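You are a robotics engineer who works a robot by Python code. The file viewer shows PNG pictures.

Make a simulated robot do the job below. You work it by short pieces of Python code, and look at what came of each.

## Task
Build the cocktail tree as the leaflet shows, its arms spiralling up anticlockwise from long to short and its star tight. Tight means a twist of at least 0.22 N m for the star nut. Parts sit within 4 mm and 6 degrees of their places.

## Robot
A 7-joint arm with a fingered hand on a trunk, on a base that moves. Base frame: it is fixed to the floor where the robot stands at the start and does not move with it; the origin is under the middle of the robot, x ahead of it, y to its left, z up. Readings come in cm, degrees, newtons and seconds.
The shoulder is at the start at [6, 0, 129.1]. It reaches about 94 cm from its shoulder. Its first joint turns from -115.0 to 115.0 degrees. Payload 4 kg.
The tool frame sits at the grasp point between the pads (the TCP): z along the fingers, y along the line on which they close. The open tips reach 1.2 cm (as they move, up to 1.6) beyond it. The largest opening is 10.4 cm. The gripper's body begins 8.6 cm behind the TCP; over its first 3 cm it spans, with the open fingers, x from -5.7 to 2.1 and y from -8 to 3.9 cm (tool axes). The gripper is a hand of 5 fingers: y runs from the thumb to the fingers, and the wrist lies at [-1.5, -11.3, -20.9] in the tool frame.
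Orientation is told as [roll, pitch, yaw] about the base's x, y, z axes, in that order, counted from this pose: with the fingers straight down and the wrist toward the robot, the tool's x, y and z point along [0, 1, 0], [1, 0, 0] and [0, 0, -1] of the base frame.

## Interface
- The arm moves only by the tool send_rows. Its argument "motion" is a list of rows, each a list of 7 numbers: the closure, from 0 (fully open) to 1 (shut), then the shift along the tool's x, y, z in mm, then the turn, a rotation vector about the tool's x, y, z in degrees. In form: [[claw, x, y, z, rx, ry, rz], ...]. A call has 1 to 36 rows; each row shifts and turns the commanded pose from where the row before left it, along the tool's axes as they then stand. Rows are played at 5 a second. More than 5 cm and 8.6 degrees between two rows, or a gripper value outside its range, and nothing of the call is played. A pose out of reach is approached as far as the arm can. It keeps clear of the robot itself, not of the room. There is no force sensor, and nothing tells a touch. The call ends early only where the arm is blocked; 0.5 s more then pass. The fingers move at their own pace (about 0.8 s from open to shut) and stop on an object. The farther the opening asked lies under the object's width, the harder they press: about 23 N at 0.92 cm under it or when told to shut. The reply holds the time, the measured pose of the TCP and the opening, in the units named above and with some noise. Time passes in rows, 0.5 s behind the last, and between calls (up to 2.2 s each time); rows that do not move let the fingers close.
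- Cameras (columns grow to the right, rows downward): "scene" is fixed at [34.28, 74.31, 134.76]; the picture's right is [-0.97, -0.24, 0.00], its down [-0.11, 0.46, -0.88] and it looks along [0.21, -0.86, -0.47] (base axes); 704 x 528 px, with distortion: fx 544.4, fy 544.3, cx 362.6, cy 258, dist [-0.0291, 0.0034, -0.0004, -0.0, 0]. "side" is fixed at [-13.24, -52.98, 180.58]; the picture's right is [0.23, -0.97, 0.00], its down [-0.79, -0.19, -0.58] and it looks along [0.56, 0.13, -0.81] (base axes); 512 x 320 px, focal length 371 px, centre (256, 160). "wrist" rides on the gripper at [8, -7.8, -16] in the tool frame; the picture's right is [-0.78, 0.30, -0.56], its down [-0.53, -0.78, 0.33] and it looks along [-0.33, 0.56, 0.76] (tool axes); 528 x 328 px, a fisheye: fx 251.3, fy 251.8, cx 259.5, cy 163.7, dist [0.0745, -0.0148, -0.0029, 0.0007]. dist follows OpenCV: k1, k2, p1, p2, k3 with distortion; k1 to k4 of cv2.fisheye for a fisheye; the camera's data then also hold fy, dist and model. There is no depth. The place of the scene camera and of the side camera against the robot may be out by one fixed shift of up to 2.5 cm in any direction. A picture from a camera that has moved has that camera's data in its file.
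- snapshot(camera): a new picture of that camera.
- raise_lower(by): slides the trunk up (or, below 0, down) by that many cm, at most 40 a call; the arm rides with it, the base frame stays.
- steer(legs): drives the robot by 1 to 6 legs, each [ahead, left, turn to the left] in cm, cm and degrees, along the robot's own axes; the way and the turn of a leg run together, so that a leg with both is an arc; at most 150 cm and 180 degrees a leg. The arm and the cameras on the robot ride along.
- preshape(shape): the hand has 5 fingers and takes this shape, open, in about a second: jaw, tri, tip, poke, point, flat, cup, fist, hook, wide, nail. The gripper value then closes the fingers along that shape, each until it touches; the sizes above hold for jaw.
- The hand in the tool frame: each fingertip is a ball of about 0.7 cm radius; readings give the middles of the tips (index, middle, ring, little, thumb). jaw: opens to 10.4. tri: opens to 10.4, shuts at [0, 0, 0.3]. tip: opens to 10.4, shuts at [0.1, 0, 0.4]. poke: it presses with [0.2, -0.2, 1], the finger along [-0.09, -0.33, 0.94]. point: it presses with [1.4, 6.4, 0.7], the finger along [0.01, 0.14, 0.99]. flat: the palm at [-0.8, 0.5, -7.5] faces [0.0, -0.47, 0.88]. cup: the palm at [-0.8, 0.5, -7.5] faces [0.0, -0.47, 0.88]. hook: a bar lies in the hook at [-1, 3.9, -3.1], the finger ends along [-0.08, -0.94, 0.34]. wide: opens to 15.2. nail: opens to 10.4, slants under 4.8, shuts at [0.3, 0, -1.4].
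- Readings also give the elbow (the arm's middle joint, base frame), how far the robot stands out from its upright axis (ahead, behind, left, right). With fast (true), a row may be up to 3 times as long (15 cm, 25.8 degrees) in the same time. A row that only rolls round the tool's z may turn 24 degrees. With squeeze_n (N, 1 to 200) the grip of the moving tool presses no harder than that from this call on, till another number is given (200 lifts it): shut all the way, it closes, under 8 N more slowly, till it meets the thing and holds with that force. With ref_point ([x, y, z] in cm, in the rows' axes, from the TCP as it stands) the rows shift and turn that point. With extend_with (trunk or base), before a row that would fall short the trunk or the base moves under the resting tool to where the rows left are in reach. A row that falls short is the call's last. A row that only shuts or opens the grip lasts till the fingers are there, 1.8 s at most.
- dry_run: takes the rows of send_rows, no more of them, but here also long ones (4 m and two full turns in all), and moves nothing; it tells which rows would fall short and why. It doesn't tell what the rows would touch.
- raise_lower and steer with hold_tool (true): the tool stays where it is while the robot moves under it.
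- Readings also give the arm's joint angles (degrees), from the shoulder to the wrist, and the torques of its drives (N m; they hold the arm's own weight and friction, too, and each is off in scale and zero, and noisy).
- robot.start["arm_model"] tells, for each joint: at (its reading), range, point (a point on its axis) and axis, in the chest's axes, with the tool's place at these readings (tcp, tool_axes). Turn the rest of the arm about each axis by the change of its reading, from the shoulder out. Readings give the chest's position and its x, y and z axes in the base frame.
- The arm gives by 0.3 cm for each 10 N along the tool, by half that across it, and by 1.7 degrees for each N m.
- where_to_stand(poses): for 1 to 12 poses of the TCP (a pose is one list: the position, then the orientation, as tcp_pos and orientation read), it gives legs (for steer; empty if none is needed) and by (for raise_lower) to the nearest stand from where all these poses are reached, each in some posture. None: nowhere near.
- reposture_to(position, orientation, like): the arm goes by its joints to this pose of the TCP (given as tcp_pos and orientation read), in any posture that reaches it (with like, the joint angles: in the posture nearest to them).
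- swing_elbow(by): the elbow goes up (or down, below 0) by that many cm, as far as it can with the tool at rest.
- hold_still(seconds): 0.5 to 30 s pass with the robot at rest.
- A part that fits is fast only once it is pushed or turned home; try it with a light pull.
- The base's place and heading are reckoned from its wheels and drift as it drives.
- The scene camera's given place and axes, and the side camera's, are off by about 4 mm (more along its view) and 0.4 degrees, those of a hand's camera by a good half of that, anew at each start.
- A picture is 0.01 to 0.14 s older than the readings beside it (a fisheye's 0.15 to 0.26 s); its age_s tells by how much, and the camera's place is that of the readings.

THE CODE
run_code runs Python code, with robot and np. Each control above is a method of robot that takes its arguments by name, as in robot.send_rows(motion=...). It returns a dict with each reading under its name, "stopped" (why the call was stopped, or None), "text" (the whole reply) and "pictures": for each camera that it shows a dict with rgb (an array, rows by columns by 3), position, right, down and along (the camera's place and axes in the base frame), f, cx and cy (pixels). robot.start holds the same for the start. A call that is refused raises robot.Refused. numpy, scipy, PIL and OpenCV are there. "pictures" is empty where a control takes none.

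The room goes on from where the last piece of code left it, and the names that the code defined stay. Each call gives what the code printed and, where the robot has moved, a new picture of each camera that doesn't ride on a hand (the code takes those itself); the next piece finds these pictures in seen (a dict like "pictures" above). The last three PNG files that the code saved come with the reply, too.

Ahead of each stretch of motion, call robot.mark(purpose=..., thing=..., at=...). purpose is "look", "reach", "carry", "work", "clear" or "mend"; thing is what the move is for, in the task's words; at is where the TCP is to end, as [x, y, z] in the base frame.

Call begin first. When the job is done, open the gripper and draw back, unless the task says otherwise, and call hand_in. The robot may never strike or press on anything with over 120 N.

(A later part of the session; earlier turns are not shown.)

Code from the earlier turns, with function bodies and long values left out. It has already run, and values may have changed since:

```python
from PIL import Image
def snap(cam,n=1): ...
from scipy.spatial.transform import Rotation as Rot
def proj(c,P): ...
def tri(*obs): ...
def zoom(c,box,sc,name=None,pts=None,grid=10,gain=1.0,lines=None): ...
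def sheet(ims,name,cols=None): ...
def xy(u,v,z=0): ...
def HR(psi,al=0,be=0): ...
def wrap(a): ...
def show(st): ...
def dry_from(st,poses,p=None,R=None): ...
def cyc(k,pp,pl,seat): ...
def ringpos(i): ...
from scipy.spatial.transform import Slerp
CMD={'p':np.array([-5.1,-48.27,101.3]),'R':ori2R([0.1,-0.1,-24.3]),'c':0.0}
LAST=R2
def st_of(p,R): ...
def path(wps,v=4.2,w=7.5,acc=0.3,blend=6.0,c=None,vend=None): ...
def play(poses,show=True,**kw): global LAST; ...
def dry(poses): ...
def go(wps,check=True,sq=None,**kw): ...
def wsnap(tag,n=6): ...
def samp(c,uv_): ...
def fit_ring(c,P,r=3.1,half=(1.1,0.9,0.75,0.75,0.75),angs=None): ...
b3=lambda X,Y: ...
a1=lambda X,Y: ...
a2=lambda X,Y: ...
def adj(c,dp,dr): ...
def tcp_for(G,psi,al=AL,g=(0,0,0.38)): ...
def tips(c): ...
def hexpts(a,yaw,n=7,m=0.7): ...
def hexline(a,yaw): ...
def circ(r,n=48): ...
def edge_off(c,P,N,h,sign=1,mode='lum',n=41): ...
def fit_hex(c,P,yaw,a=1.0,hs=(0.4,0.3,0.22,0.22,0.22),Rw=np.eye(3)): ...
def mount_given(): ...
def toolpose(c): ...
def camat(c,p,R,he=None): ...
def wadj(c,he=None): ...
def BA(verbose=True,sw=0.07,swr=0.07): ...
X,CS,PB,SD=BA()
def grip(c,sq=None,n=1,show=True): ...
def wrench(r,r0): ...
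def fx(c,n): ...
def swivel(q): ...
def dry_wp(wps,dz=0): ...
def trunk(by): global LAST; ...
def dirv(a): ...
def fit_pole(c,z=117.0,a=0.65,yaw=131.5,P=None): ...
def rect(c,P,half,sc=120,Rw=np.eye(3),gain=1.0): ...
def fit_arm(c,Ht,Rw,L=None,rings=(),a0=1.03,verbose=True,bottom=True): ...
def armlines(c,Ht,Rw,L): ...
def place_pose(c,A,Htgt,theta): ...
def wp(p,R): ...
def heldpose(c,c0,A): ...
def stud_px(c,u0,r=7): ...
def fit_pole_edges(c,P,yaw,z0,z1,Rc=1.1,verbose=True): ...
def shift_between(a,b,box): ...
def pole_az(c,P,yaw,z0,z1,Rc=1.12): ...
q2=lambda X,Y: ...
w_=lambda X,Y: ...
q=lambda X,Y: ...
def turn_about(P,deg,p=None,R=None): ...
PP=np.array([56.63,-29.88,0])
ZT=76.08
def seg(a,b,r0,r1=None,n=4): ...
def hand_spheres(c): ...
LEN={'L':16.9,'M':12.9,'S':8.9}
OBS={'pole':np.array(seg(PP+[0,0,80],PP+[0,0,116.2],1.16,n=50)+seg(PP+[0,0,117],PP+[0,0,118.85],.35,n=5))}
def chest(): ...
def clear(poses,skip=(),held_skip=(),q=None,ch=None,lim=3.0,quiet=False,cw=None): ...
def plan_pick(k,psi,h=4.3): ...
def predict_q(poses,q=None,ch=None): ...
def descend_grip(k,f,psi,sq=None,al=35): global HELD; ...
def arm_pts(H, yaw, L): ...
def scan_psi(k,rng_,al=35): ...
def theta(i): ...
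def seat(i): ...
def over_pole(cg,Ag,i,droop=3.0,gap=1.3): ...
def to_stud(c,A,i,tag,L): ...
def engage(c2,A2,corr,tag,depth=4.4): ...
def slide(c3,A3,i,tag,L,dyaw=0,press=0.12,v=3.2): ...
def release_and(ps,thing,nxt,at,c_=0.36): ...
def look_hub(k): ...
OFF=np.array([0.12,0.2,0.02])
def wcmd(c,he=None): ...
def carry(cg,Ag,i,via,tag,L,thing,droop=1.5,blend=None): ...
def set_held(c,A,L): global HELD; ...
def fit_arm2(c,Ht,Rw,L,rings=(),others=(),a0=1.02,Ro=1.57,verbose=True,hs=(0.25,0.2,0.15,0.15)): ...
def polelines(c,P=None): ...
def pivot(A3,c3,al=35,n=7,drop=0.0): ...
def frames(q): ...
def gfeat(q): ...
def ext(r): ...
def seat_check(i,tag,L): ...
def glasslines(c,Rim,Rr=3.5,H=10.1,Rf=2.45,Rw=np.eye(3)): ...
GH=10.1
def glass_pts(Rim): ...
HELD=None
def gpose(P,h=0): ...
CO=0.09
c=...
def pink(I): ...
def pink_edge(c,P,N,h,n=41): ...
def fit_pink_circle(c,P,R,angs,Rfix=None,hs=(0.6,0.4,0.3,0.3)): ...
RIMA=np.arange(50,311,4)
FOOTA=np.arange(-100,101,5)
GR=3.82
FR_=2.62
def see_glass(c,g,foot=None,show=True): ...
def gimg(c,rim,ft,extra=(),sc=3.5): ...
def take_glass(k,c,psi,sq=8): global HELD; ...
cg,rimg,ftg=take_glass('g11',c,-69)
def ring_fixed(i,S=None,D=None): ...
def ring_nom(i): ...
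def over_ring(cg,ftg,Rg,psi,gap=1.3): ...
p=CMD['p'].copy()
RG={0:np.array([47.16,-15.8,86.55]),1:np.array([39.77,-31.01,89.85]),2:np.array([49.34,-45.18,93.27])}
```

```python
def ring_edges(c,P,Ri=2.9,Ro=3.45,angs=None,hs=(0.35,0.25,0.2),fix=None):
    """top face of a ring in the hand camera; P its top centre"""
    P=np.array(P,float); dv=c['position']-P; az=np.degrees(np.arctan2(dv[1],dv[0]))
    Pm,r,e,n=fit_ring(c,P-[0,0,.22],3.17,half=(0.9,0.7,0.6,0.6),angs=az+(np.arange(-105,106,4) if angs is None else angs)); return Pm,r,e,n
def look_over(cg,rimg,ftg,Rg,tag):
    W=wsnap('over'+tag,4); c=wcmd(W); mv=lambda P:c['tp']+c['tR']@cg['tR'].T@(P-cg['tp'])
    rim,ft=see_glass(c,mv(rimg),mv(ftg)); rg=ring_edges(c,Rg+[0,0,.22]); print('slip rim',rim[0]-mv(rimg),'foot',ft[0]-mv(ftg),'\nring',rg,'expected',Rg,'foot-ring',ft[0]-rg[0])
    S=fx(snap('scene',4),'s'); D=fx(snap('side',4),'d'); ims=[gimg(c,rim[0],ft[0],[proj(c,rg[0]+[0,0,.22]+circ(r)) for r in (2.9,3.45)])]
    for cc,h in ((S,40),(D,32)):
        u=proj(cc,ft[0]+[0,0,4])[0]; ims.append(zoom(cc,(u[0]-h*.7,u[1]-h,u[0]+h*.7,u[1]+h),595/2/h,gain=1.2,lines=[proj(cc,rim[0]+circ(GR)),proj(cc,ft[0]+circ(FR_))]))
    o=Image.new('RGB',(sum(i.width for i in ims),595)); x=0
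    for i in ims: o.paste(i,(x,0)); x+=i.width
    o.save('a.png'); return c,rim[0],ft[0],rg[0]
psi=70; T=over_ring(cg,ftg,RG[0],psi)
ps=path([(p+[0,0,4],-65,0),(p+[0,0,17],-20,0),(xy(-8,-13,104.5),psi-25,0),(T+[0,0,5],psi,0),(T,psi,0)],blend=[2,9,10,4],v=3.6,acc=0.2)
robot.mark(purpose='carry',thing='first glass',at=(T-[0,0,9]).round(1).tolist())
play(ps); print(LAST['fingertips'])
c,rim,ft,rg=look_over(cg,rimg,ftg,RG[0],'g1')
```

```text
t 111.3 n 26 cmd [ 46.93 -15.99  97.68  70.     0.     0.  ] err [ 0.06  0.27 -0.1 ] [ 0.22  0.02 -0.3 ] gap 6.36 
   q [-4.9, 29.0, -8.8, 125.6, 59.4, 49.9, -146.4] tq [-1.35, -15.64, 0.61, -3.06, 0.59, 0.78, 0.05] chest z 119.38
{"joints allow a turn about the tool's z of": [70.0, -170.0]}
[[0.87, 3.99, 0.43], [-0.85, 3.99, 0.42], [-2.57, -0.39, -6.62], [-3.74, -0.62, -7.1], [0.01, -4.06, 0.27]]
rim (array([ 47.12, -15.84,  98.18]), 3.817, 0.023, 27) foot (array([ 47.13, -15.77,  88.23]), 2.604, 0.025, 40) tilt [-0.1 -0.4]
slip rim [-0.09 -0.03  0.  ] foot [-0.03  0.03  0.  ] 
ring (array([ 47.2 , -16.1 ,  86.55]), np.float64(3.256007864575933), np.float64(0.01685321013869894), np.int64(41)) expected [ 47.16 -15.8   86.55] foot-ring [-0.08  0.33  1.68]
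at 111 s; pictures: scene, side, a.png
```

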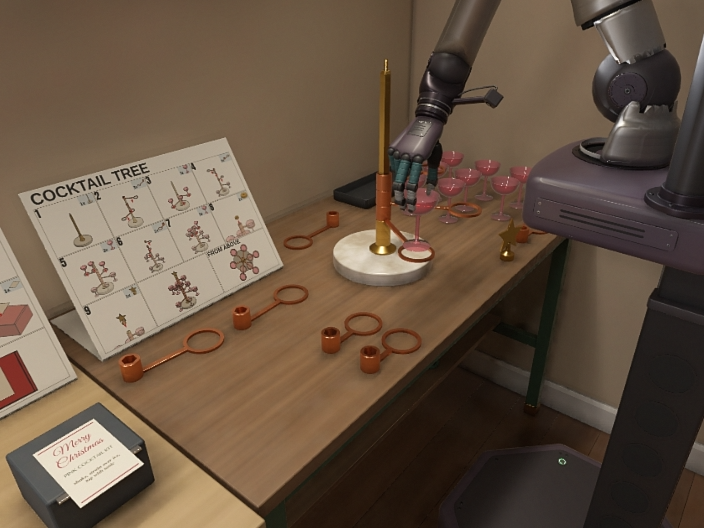

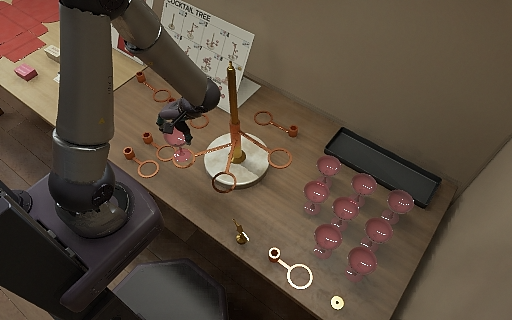

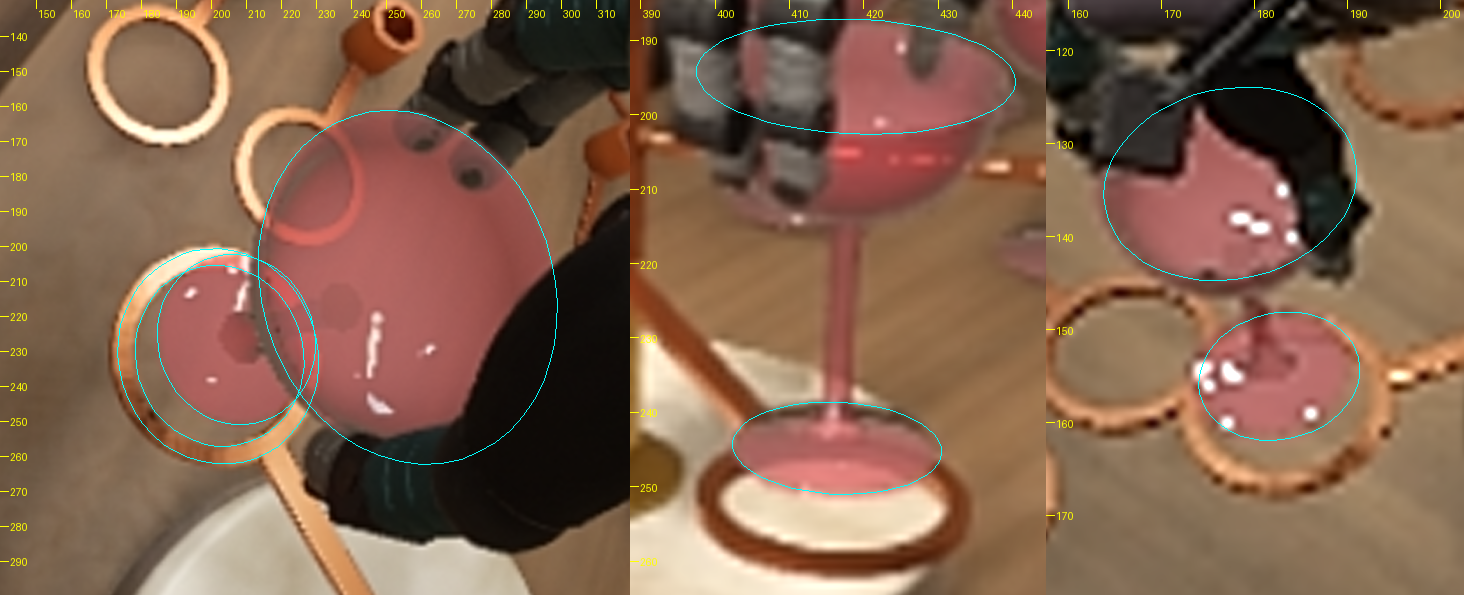

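```python
p=CMD['p']+[0.04,-0.3,0]; R=CMD['R']
play([(p-[0,0,dz],R,1.0) for dz in (0.1,0.5,1.0,1.5,2.0,2.6,3.2)])
c0=c; W=wsnap('thru1',3); c=wcmd(W); mv=lambda P:c['tp']+c['tR']@c0['tR'].T@(P-c0['tp'])
rim2,ft2=see_glass(c,mv(rim),mv(ft)); print('slip',rim2[0]-mv(rim),ft2[0]-mv(ft)); rg2=ring_edges(c,rg+[0,0,.22],angs=np.arange(-60,61,4)); print(rg2)
S=fx(snap('scene',6),'s'); dv=S['position']-rim2[0]; az=np.degrees(np.arctan2(dv[1],dv[0]))
prof=[(0,3.8),(.5,3.7),(1,3.55),(1.5,3.33),(2,3.03),(2.5,2.62),(3,2.05),(3.4,1.3)]
u=proj(S,rim2[0]-[0,0,5])[0]
sheet([gimg(c,rim2[0],ft2[0],sc=4),zoom(S,(u[0]-30,u[1]-38,u[0]+30,u[1]+38),9,gain=1.2,pts=np.vstack([proj(S,rim2[0]-[0,0,d]+circ(r,40)) for d,r in prof]))],'a.png')
```

```text
t 113.3 n 7 cmd [ 46.97 -16.29  94.48  70.     0.     0.  ] err [-0.07  0.26 -0.12] [ 0.22  0.02 -0.3 ] gap 6.36 
   q [-2.7, 34.9, -6.9, 125.0, 63.3, 47.1, -152.6] tq [-2.69, -16.63, 0.52, -2.27, 0.43, 0.81, 0.07] chest z 119.38
{"joints allow a turn about the tool's z of": [70.0, -170.0]}
rim (array([ 47.16, -16.13,  94.98]), 3.815, 0.029, 29) foot (array([ 47.34, -15.94,  85.03]), 2.622, 0.028, 36) tilt [-1.  -1.1]
slip [0.   0.01 0.  ] [0.18 0.14 0.  ]
(array([ 47.2 , -16.1 ,  86.55]), 3.17, 9, 0)
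at 113 s; pictures: scene, side, a.png
```

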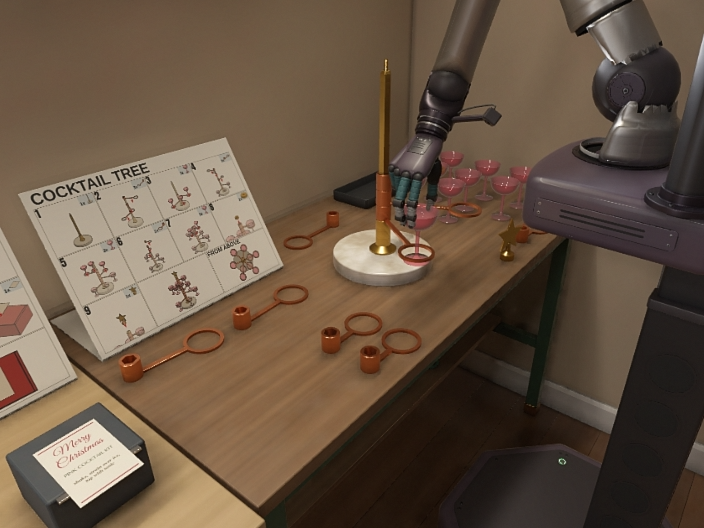

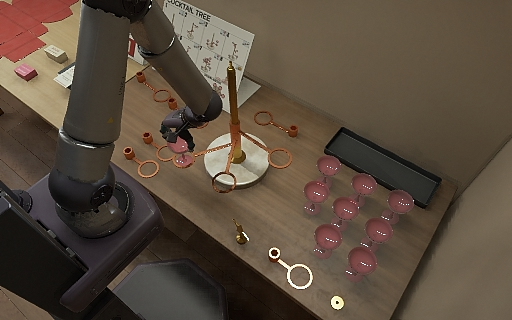

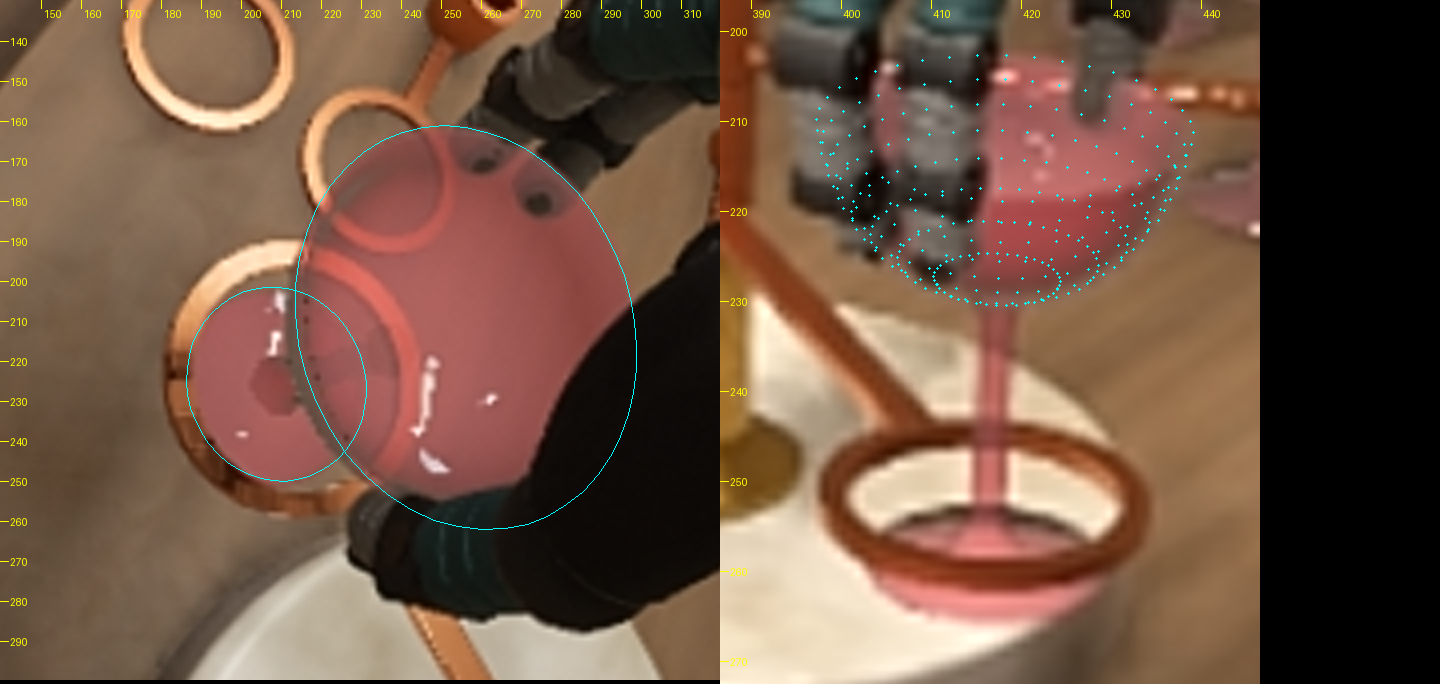

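```python
dz=rim2[0][2]-(86.8+2.15); p=CMD['p'].copy(); R=CMD['R']
ps=path([wp(p-[0,0,dz-0.5],R)],v=1.6,acc=0.4)+[(p-[0,0,dz-0.15],R,1.0),(p-[0,0,dz],R,1.0)]
clear(ps,lim=1.5,cw=.36); print(dry(ps)); play(ps); print(LAST['fingertips'],ext(LAST)[0])
W=wsnap('seat_g1',3); c=wcmd(W); rim3,ft3=see_glass(c,mv(rim),mv(ft)); print('slip',rim3[0]-mv(rim),ft3[0]-mv(ft))
S=fx(snap('scene',6),'s'); u=proj(S,rim3[0]-[0,0,4])[0]; print(fit_ring(S,RG[0],angs=np.arange(20,190,4)))
sheet([gimg(c,rim3[0],ft3[0],sc=4),zoom(S,(u[0]-30,u[1]-34,u[0]+30,u[1]+42),9,gain=1.2)],'a.png')
```

```text
clearance: {'L1*': (-0.27, 'held', 5), 'L1': (0.3, 'middle', 7)} of 8
  q end [  -1.   46.   -5.  122.   71.   43. -164.] min margin 8.0 min|q6| 43.0 max step 3.0 unreach 0
every row is in reach
t 115.4 n 8 cmd [ 46.97 -16.29  88.45  70.     0.     0.  ] err [0.08 0.31 0.01] [ 0.22  0.02 -0.3 ] gap 6.32 
   q [-0.6, 46.2, -4.2, 122.6, 71.6, 42.7, -163.8] tq [-0.86, -18.71, 0.35, -1.82, 0.15, 0.66, 0.09] chest z 119.42
{"joints allow a turn about the tool's z of": [70.0, -170.0]}
[[0.87, 3.99, 0.43], [-0.85, 3.99, 0.42], [-2.57, -0.39, -6.62], [-3.74, -0.62, -7.1], [0.01, -4.06, 0.27]] [-2.5   2.27  6.53 -0.85 -0.33 -0.31]
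rim (array([ 47.2 , -16.09,  88.95]), 3.822, 0.012, 27) foot (array([ 47.17, -16.11,  79.  ]), 2.623, 0.016, 40) tilt [0.1 0.1]
slip [0.04 0.05 0.  ] [ 0.01 -0.04  0.  ]
(array([ 47.16, -15.8 ,  86.55]), 3.1, 9, 0)
at 115 s; pictures: scene, side, a.png
```

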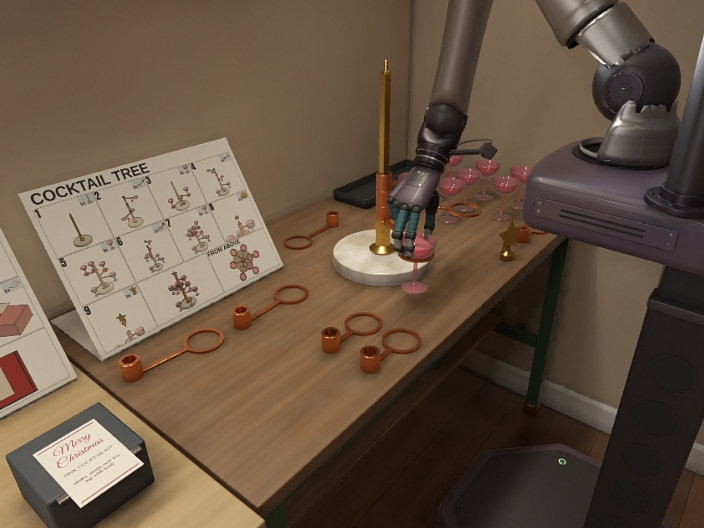

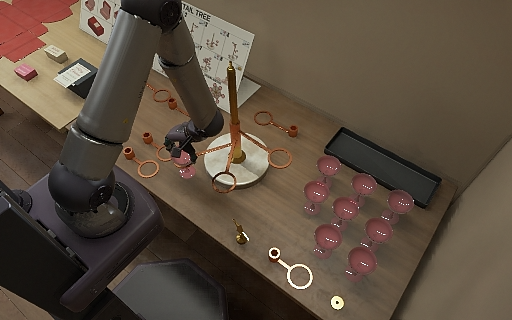

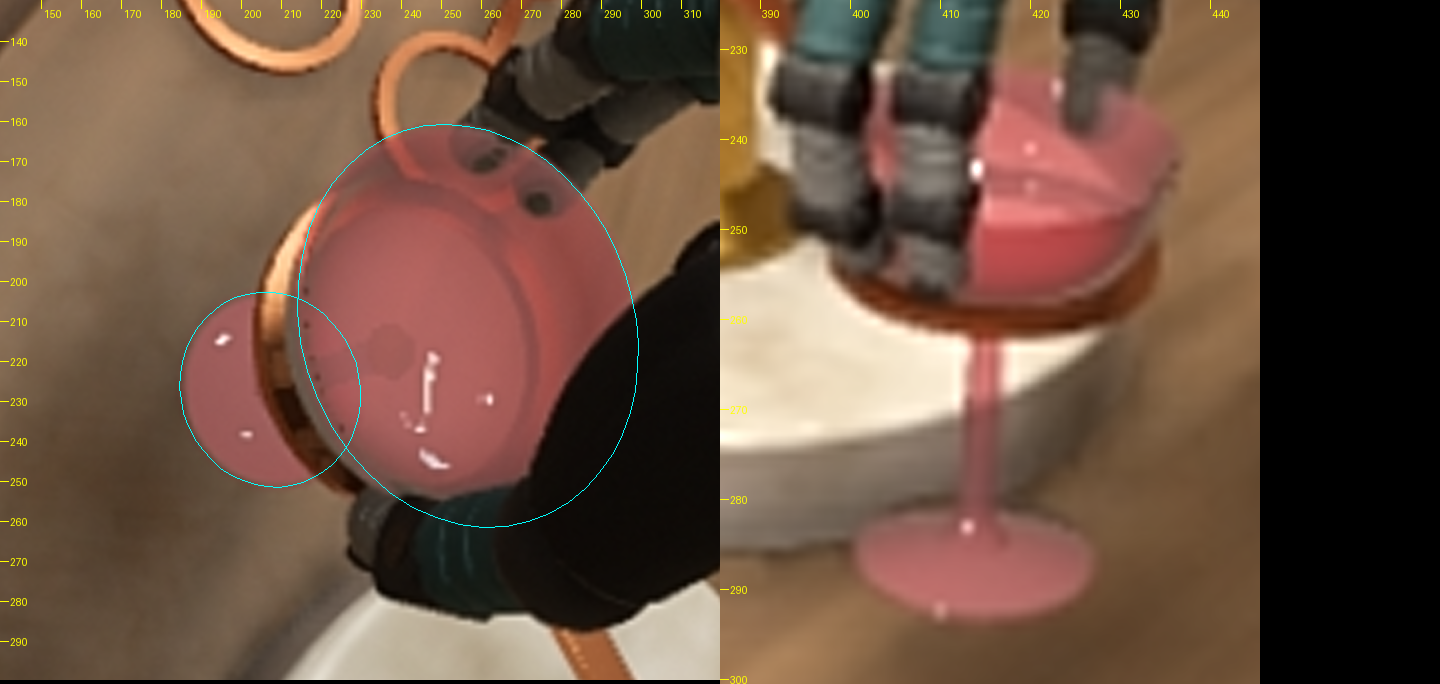

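```python
HELD=None; OBS['G1']=glass_pts(rim3[0]); HUNG={0:rim3[0].copy()}
def hung_check(i,S=None,D=None):
    S=S or fx(snap('scene',4),'s'); D=D or fx(snap('side',4),'d'); ims=[]
    for cc,h in ((S,38),(D,26)):
        Rm=HUNG[i]; u=proj(cc,Rm-[0,0,5])[0]; ims.append(zoom(cc,(u[0]-h*.8,u[1]-h,u[0]+h*.8,u[1]+h),480/2/h,gain=1.2,lines=glasslines(cc,Rm,GR,GH-.15,FR_)))
    return ims
p=CMD['p'].copy(); Tp=gpose(PB['g21'],2.9)
ps=path([(p+[0,0,9.5],70,0),(xy(-12,-11,100),45,0),(Tp+[0,0,9],21,0),(Tp,21,0)],blend=[5,10,6],c=CO); r=clear(ps,lim=4); t=dry(ps); print(t)
clear([(gpose(PB['g21']),HR(21),CO)])
if t.startswith('every') and min(v[0] for v in r.values())>0.6:
    release_and(ps,'first glass','second glass',Tp-[0,0,2.9],c_=CO)
    W=wsnap('preg21',4); c=wcmd(W); rim,ft=see_glass(c,np.r_[PB['g21'][:2],ZT+GH])
    sheet([gimg(c,rim[0],ft[0],sc=2.8)]+hung_check(0),'a.png')
```

```text
clearance: {'G1': (0.68, 'middle', 0), 'L1': (1.75, 'middle', 0), 'g21': (1.81, 'index', 16), 'g31': (2.28, 'middle', 16), 'g22': (2.99, 'thumb', 16), 'L3': (3.35, 'middle', 11)} of 17
  q end [  29.   66.  -26.   76.   72.   66. -133.] min margin 10.0 min|q6| 44.0 max step 7.0 unreach 0
every row is in reach
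clearance: {'g21': (0.83, 'index', 0), 'g31': (1.27, 'middle', 0), 'g22': (2.23, 'thumb', 0)} of 1
  q end [  33.   68.  -19.   75.   68.   61. -133.] min margin 39.0 min|q6| 61.0 max step 0 unreach 0
{"joints allow a turn about the tool's z of": [70.0, -170.0]}
t 122.8 n 17 cmd [ 45.27 -57.51  88.58  21.     0.     0.  ] err [ 0.05  0.39 -0.12] [-0.2   0.24 -0.1 ] gap 9.64 
   q [30.7, 64.1, -22.3, 77.8, 69.1, 63.3, -132.7] tq [-2.17, -27.36, -1.42, -4.01, 0.56, 0.5, 0.12] chest z 119.39
{"joints allow a turn about the tool's z of": [360.0, -90.0]}
rim (array([ 45.62, -57.6 ,  86.18]), 3.873, 0.029, 28) foot (array([ 45.72, -57.55,  76.23]), 2.68, 0.023, 38) tilt [-0.6 -0.3]
at 123 s; pictures: scene, side, a.png
```

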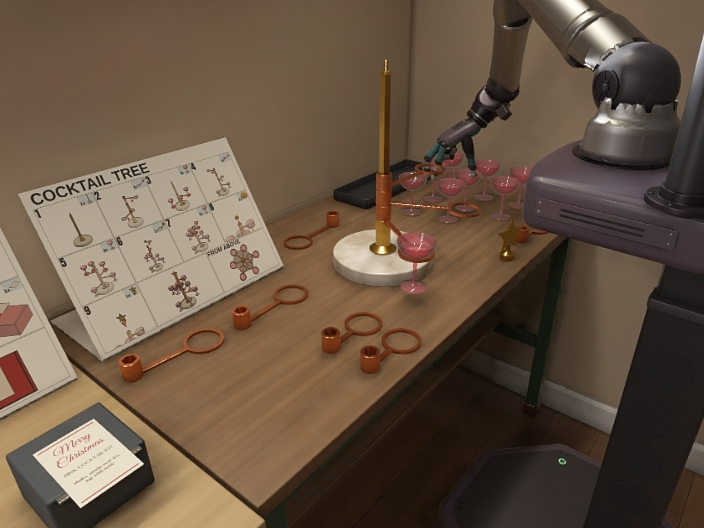

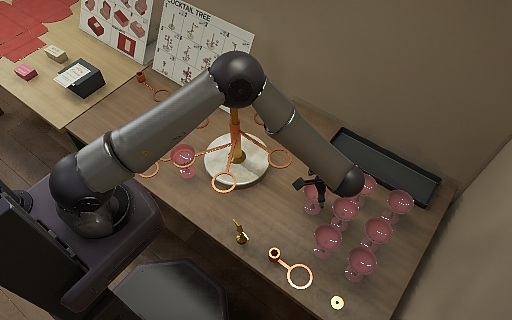

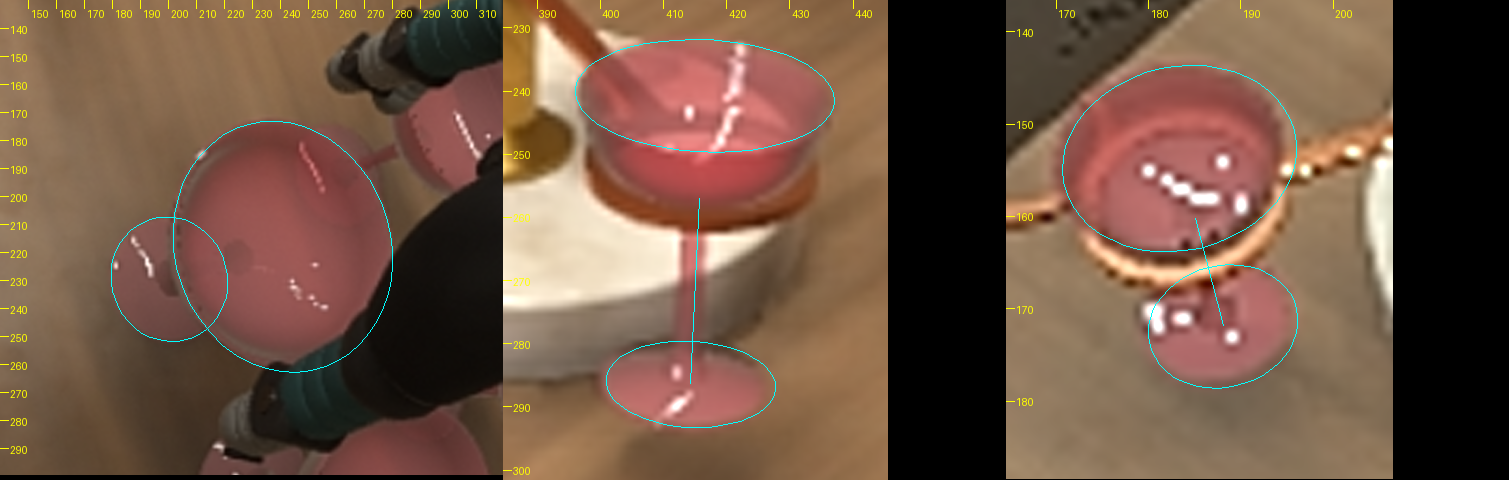

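```python
def safe_play(ps,cw=None,lim=3,need=0.9,ignore=(),**kw):
    r=clear(ps,lim=lim,cw=cw,**kw); t=dry(ps)
    bad={k:v for k,v in r.items() if v[0]<need and v[2]>1 and k[0] not in ignore}
    if not t.startswith('every') or bad: raise RuntimeError((t,bad))
    return play(ps)
cg,rimg,ftg=take_glass('g21',c,21)
p=CMD['p'].copy(); psi=40; T=over_ring(cg,ftg,RG[1],psi)
ps=path([(p+[0,0,16],22,0),(T+[0,0,3.5],psi,0),(T,psi,0)],blend=[7,3],v=3.4,acc=0.2)
print(dry(ps+[(T-[0,0,z],HR(psi),1) for z in (3,6,9.3)]))
robot.mark(purpose='carry',thing='second glass',at=(T-[0,0,9]).round(1).tolist())
safe_play(ps,cw=.36); print(LAST['fingertips'])
c,rim,ft,rg=look_over(cg,rimg,ftg,RG[1],'g2')
```

```text
rim (array([ 45.62, -57.6 ,  86.18]), 3.873, 0.029, 28) foot (array([ 45.72, -57.55,  76.23]), 2.68, 0.023, 38) tilt [-0.6 -0.3]
t 124.1 n 4 cmd [ 45.55 -57.77  85.68  21.     0.     0.  ] err [ 0.01  0.3  -0.07] [-0.11  0.28 -0.1 ] gap 9.64 
   q [31.6, 67.9, -21.0, 75.1, 69.8, 61.9, -133.5] tq [-1.27, -28.05, -0.7, -3.8, 0.79, 0.47, 0.05] chest z 119.39
{"joints allow a turn about the tool's z of": [360.0, -90.0]}
rim (array([ 45.23, -57.43,  86.18]), 3.825, 0.037, 33) foot (array([ 45.42, -57.39,  76.23]), 2.627, 0.021, 40) tilt [-1.1 -0.2]
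t 126.1 n 1 cmd [ 45.55 -57.77  85.68  21.     0.     0.  ] err [ 0.    0.28 -0.09] [-0.11  0.28 -0.1 ] gap 7.42 
   q [31.6, 67.9, -21.0, 75.1, 69.8, 61.9, -133.5] tq [-1.85, -28.78, -1.32, -3.99, 0.69, 0.62, 0.09] chest z 119.39
{"joints allow a turn about the tool's z of": [360.0, -90.0]}
[[0.98, 4.87, 0.57], [-0.93, 4.11, 0.44], [-2.47, -0.73, -6.06], [-3.59, -0.83, -6.67], [0.08, -3.91, 0.29]]
rim (array([ 45.71, -57.32,  86.18]), 3.823, 0.036, 29) foot (array([ 45.68, -57.37,  76.23]), 2.644, 0.019, 41) tilt [0.1 0.3]
every row is in reach
clearance: {'L3*': (0.29, 'held', 9), 'table*': (0.43, 'held', 0), 'L2*': (0.97, 'held', 17), 'g31': (1.8, 'middle', 0), 'g22*': (1.86, 'held', 0), 'g22': (2.27, 'thumb', 0), 'g31*': (2.71, 'held', 0)} of 18
  q end [  22.   23.  -15.  126.   55.   55. -143.] min margin 26.0 min|q6| 55.0 max step 6.0 unreach 0
Traceback (most recent call last):
  File "code67", line 12, in <module>
    safe_play(ps,cw=.36); print(LAST['fingertips'])
    ~~~~~~~~~^^^^^^^^^^^
  File "code67", line 5, in safe_play
    if not t.startswith('every') or bad: raise RuntimeError((t,bad))
                                         ^^^^^^^^^^^^^^^^^^^^^^^^^^^
RuntimeError: ('every row is in reach', {('L3', 'held'): (0.29, 'held', 9)})
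at 126 s; pictures: scene, side, a.png
```

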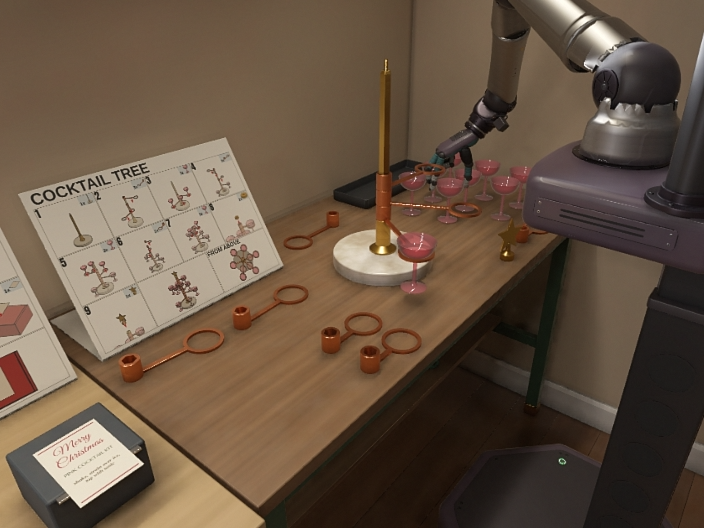

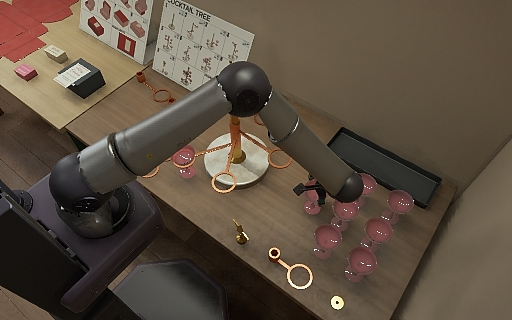

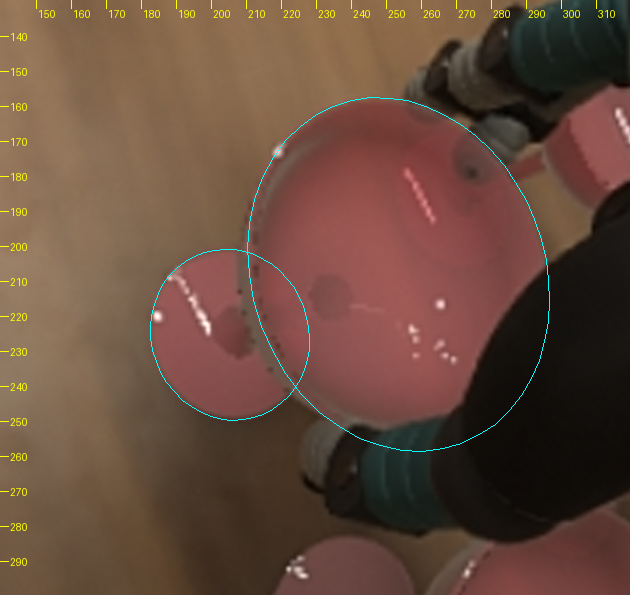

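```python
def tips_now():
    r=robot.dry_run(motion=[[1.0,0,0,0,0,0,0]]); t=np.array(r['fingertips at the last pose, as now bent (base frame)']); return (t-CMD['p']-OFF)@CMD['R']
print(tips_now())
W=wsnap('chk',4); c=wcmd(W); S=fx(snap('scene',6),'s'); see_glass(c,rimg,ftg); u=proj(S,rimg)[0]
ft_=np.array(LAST['fingertips'])@c['tR'].T+c['tp']
sheet([zoom(c,(220,120,320,220),7,pts=proj(c,ft_),gain=1.4),zoom(S,(u[0]-28,u[1]-33,u[0]+22,u[1]+17),14,gain=1.4,pts=proj(S,ft_))],'a.png')
```

```text
[[ 0.92  4.78  0.7 ]
 [-0.91  3.97  0.5 ]
 [-2.5  -0.82 -6.  ]
 [-3.63 -0.93 -6.6 ]
 [ 0.11 -3.99  0.4 ]]
rim (array([ 45.72, -57.31,  86.18]), 3.824, 0.041, 29) foot (array([ 45.69, -57.38,  76.23]), 2.646, 0.025, 41) tilt [0.2 0.4]
at 126 s; pictures: scene, side, a.png
```

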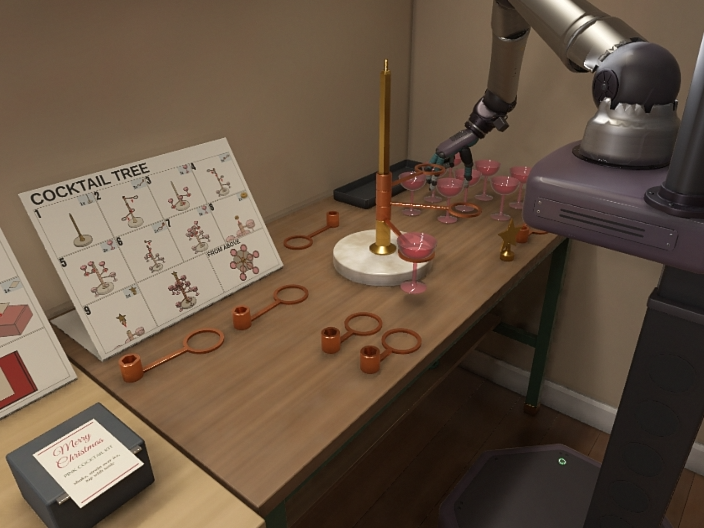

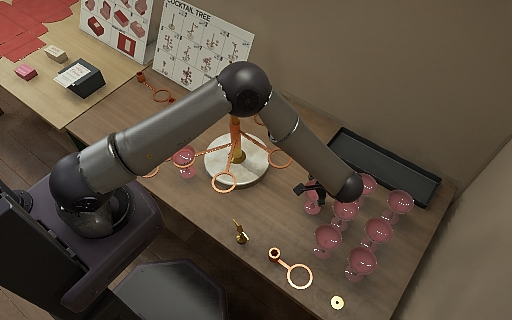

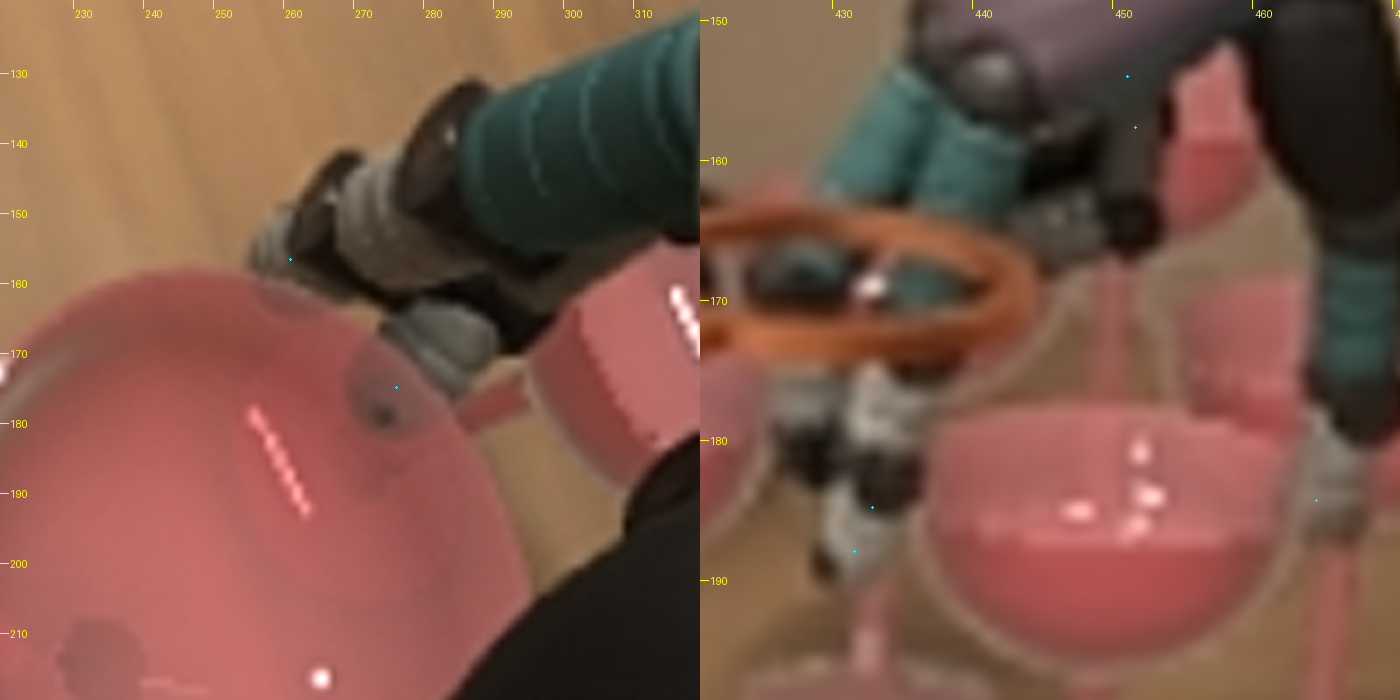

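```python
p=CMD['p'].copy(); R=CMD['R']
play([(p+[0,0,z],R,1.0) for z in (0.3,0.8,1.2)]); print(LAST['fingertips'])
W=wsnap('lift',4); c=wcmd(W); mv=lambda P:c['tp']+c['tR']@cg['tR'].T@(P-cg['tp']); rim,ft=see_glass(c,mv(rimg),mv(ftg)); print('slip',rim[0]-mv(rimg),ft[0]-mv(ftg))
S=fx(snap('scene',6),'s'); u=proj(S,rim[0]-[0,0,4])[0]
sheet([gimg(c,rim[0],ft[0]),zoom(S,(u[0]-28,u[1]-33,u[0]+28,u[1]+33),9,gain=1.4,lines=glasslines(S,rim[0],GR,GH-.15,FR_))],'a.png')
```

```text
t 127.4 n 3 cmd [ 45.55 -57.77  86.88  21.     0.     0.  ] err [-0.14  0.18 -0.08] [-0.2   0.24 -0.1 ] gap 7.44 
   q [31.5, 66.3, -21.2, 75.8, 69.1, 62.5, -132.8] tq [-1.65, -29.1, -1.44, -4.12, 0.77, 0.71, 0.11] chest z 119.39
{"joints allow a turn about the tool's z of": [360.0, -90.0]}
[[0.98, 4.87, 0.57], [-0.93, 4.11, 0.44], [-2.47, -0.46, -6.44], [-3.71, -0.57, -7.03], [0.11, -3.96, 0.31]]
rim (array([ 45.65, -57.34,  87.38]), 3.825, 0.042, 31) foot (array([ 45.75, -57.61,  77.43]), 2.624, 0.017, 37) tilt [-0.6  1.5]
slip [-0.06 -0.02  0.  ] [ 0.06 -0.23  0.  ]
at 127 s; pictures: scene, side, a.png
```

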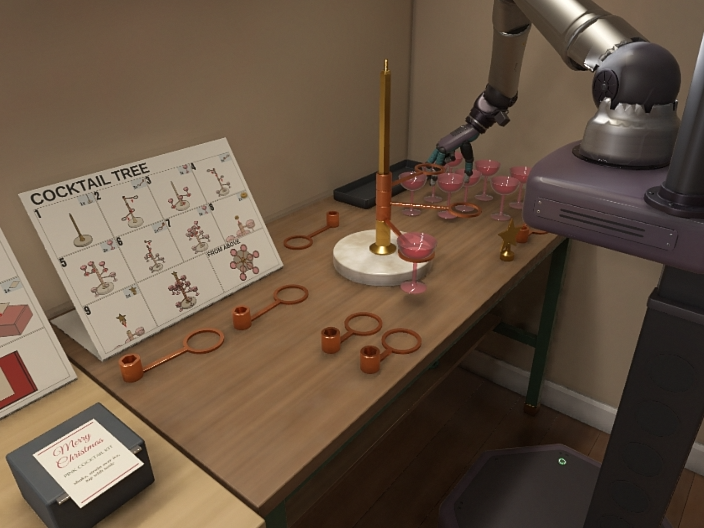

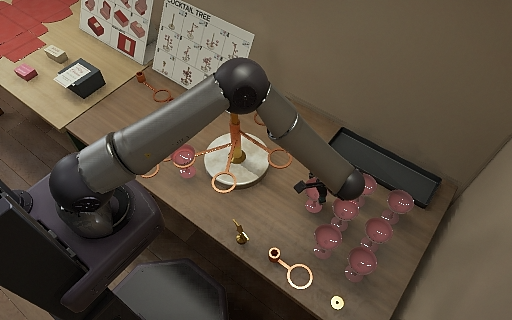

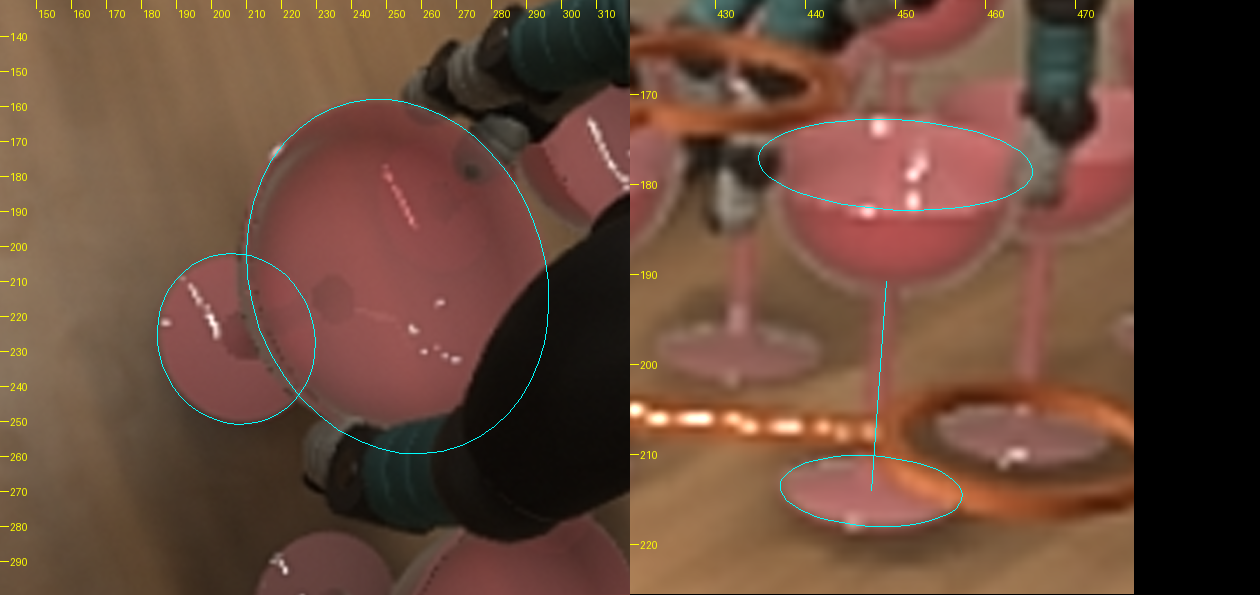

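```python
cg,rimg,ftg=c,rim[0],ft[0]
p=CMD['p'].copy(); psi=40; T=over_ring(cg,ftg,RG[1],psi)
ps=path([(p+[0,0,12],22,0),(xy(-21,-13,104.5),32,0),(T+[0,0,3],psi,0),(T,psi,0)],blend=[6,6,2.5],v=3.4,acc=0.2)
robot.mark(purpose='carry',thing='second glass',at=(T-[0,0,9]).round(1).tolist())
safe_play(ps,cw=.3); print(LAST['fingertips'])
c,rim,ft,rg=look_over(cg,rimg,ftg,RG[1],'g2')
```

```text
clearance: {'L2*': (0.91, 'held', 17), 'table*': (1.63, 'held', 0), 'g31': (1.93, 'middle', 0), 'g22*': (2.13, 'held', 0), 'g22': (2.38, 'thumb', 0), 'g31*': (2.94, 'held', 0)} of 18
  q end [  22.   23.  -15.  126.   55.   55. -143.] min margin 26.0 min|q6| 55.0 max step 6.0 unreach 0
t 132.1 n 18 cmd [ 39.56 -31.21 100.98  40.     0.     0.  ] err [-0.02  0.12 -0.1 ] [-0.05  0.22 -0.  ] gap 7.42 
   q [13.8, 24.1, -24.1, 126.6, 57.8, 57.7, -144.9] tq [-1.83, -13.74, -0.59, -3.78, 0.58, 0.93, 0.04] chest z 119.52
{"joints allow a turn about the tool's z of": [70.0, -170.0]}
[[0.98, 4.87, 0.57], [-0.93, 4.11, 0.44], [-2.47, -0.46, -6.44], [-3.71, -0.57, -7.03], [-0.01, -3.79, 0.31]]
rim (array([ 39.62, -30.75, 101.48]), 3.822, 0.032, 27) foot (array([ 39.91, -31.04,  91.53]), 2.616, 0.018, 41) tilt [-1.7  1.7]
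slip rim [0.03 0.04 0.  ] foot [ 0.14 -0.03  0.  ] 
ring (array([ 39.89, -31.28,  89.85]), np.float64(3.230070800147484), np.float64(0.014778434188774094), np.int64(50)) expected [ 39.77 -31.01  89.85] foot-ring [0.02 0.24 1.68]
at 132 s; pictures: scene, side, a.png
```

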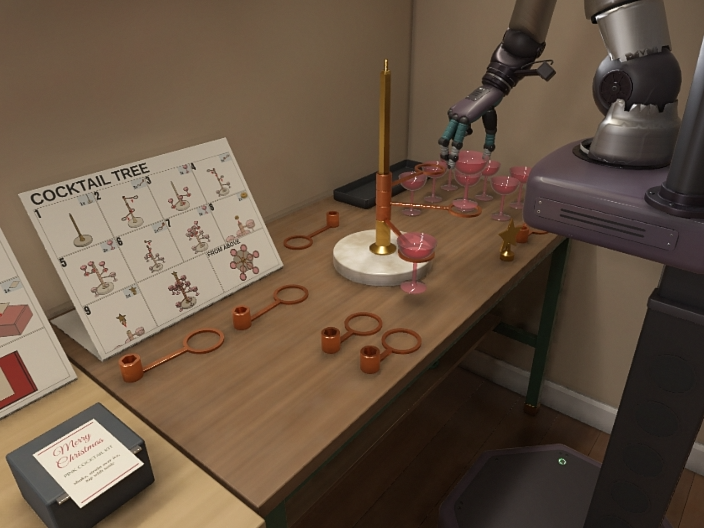

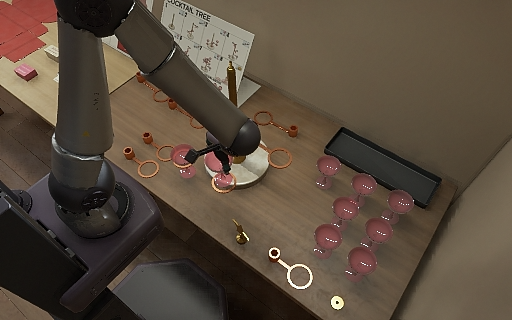

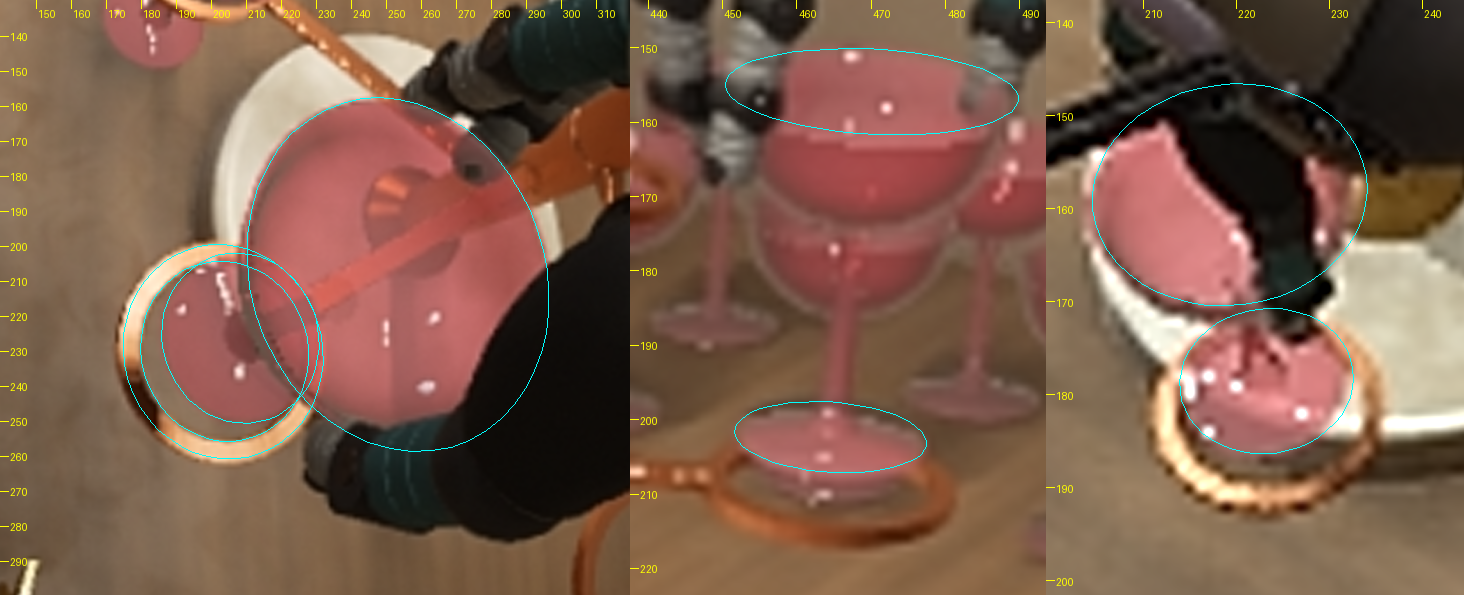

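```python
def lower_glass(c,rim,ft,rg,i,depth=2.15):
    ax=rim-ft; ax/=np.linalg.norm(ax); rv=np.cross(ax,[0,0,1.]); dR=Rot.from_rotvec(rv if np.degrees(np.linalg.norm(rv))>0.8 else 0*rv).as_matrix()
    ft_t=np.r_[rg[:2],ft[2]]; R=dR@c['cR']; p=ft_t+dR@(c['cp']+c['off']-ft)-c['off']; h=ft[2]-rg[2]
    ps=[((p+CMD['p'])/2-[0,0,.05],Slerp([0,1],Rot.from_matrix([CMD['R'],R]))(0.5).as_matrix(),1.0)] if np.linalg.norm(p-CMD['p'])>0.35 else []
    ps+=[(p-[0,0,dz],R,1.0) for dz in (0.1,0.5,1.0,1.5,2.0,2.7,h+1.9)]
    play(ps); mv=lambda P,cc:cc['tp']+cc['tR']@c['tR'].T@(P-c['tp'])
    W=wsnap('thru%d'%i,2); c2=wcmd(W); rim2,ft2=see_glass(c2,mv(rim,c2),mv(ft,c2)); s1,s2=rim2[0]-mv(rim,c2),ft2[0]-mv(ft,c2); print('slip',s1,s2)
    if np.linalg.norm(s1)>0.25 or np.linalg.norm(s2)>0.45: gimg(c2,rim2[0],ft2[0]).save('a.png'); raise RuntimeError('glass slipped')
    dz=mv(rim,c2)[2]-(rg[2]+0.25+depth); p=CMD['p']+np.r_[(rg-mv(rim,c2))[:2],0]*0.7
    ps=path([wp(p-[0,0,dz-0.5],R)],v=1.7,acc=0.45)+[(p-[0,0,dz-0.15],R,1.0),(p-[0,0,dz],R,1.0)]
    clear(ps,lim=1.2,cw=.33); t=dry(ps)
    if not t.startswith('every'): raise RuntimeError(t)
    play(ps); print(LAST['fingertips'],ext(LAST)[0])
    W=wsnap('seat_g%d'%i,2); c3=wcmd(W); rim3,ft3=see_glass(c3,mv(rim,c3),mv(ft,c3)); print('slip',rim3[0]-mv(rim,c3),ft3[0]-mv(ft,c3))
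    HUNG[i]=rim3[0].copy(); sheet([gimg(c3,rim3[0],ft3[0],sc=2.8)]+hung_check(i),'a.png'); return rim3[0],ft3[0]
rim3,ft3=lower_glass(c,rim,ft,rg,1)
```

```text
t 134.2 n 8 cmd [ 39.82 -31.72  97.4   40.     2.34   0.2 ] err [ 0.08  0.07 -0.08] [-0.01  0.26  0.1 ] gap 7.42 
   q [15.9, 32.0, -21.7, 124.0, 60.8, 56.7, -148.0] tq [-1.65, -16.23, 0.05, -3.22, 0.45, 0.8, 0.1] chest z 119.52
{"joints allow a turn about the tool's z of": [360.0, -170.0]}
rim (array([ 39.81, -31.26,  97.91]), 3.777, 0.017, 30) foot (array([ 40.24, -31.3 ,  87.95]), 2.676, 0.042, 33) tilt [-2.5  0.2]
slip [-0.07  0.03  0.  ] [ 0.36 -0.01  0.  ]
clearance: {'L2*': (-0.2, 'held', 4), 'L2': (0.29, 'index', 6)} of 7
  q end [  19.   42.  -18.  123.   68.   53. -158.] min margin 14.0 min|q6| 53.0 max step 3.0 unreach 0
t 135.9 n 7 cmd [ 39.82 -31.72  91.74  40.     2.34   0.2 ] err [0.   0.06 0.18] [-0.    0.26 -0.  ] gap 7.41 
   q [18.6, 41.8, -18.5, 122.8, 68.5, 53.1, -157.6] tq [-2.63, -17.99, 0.22, -2.4, 0.67, 0.78, 0.12] chest z 119.5
{"joints allow a turn about the tool's z of": [80.0, -170.0]}
[[0.98, 4.87, 0.57], [-0.93, 4.11, 0.44], [-2.47, -0.46, -6.44], [-3.71, -0.57, -7.03], [0.05, -3.86, 0.23]] [-3.78  1.79  6.66 -0.64 -0.1  -0.21]
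rim (array([ 39.75, -31.35,  92.25]), 3.893, 0.031, 31) foot (array([ 39.97, -31.42,  82.29]), 2.614, 0.026, 36) tilt [-1.2  0.4]
slip [-0.13 -0.07  0.  ] [ 0.08 -0.14  0.  ]
at 136 s; pictures: scene, side, a.png
```

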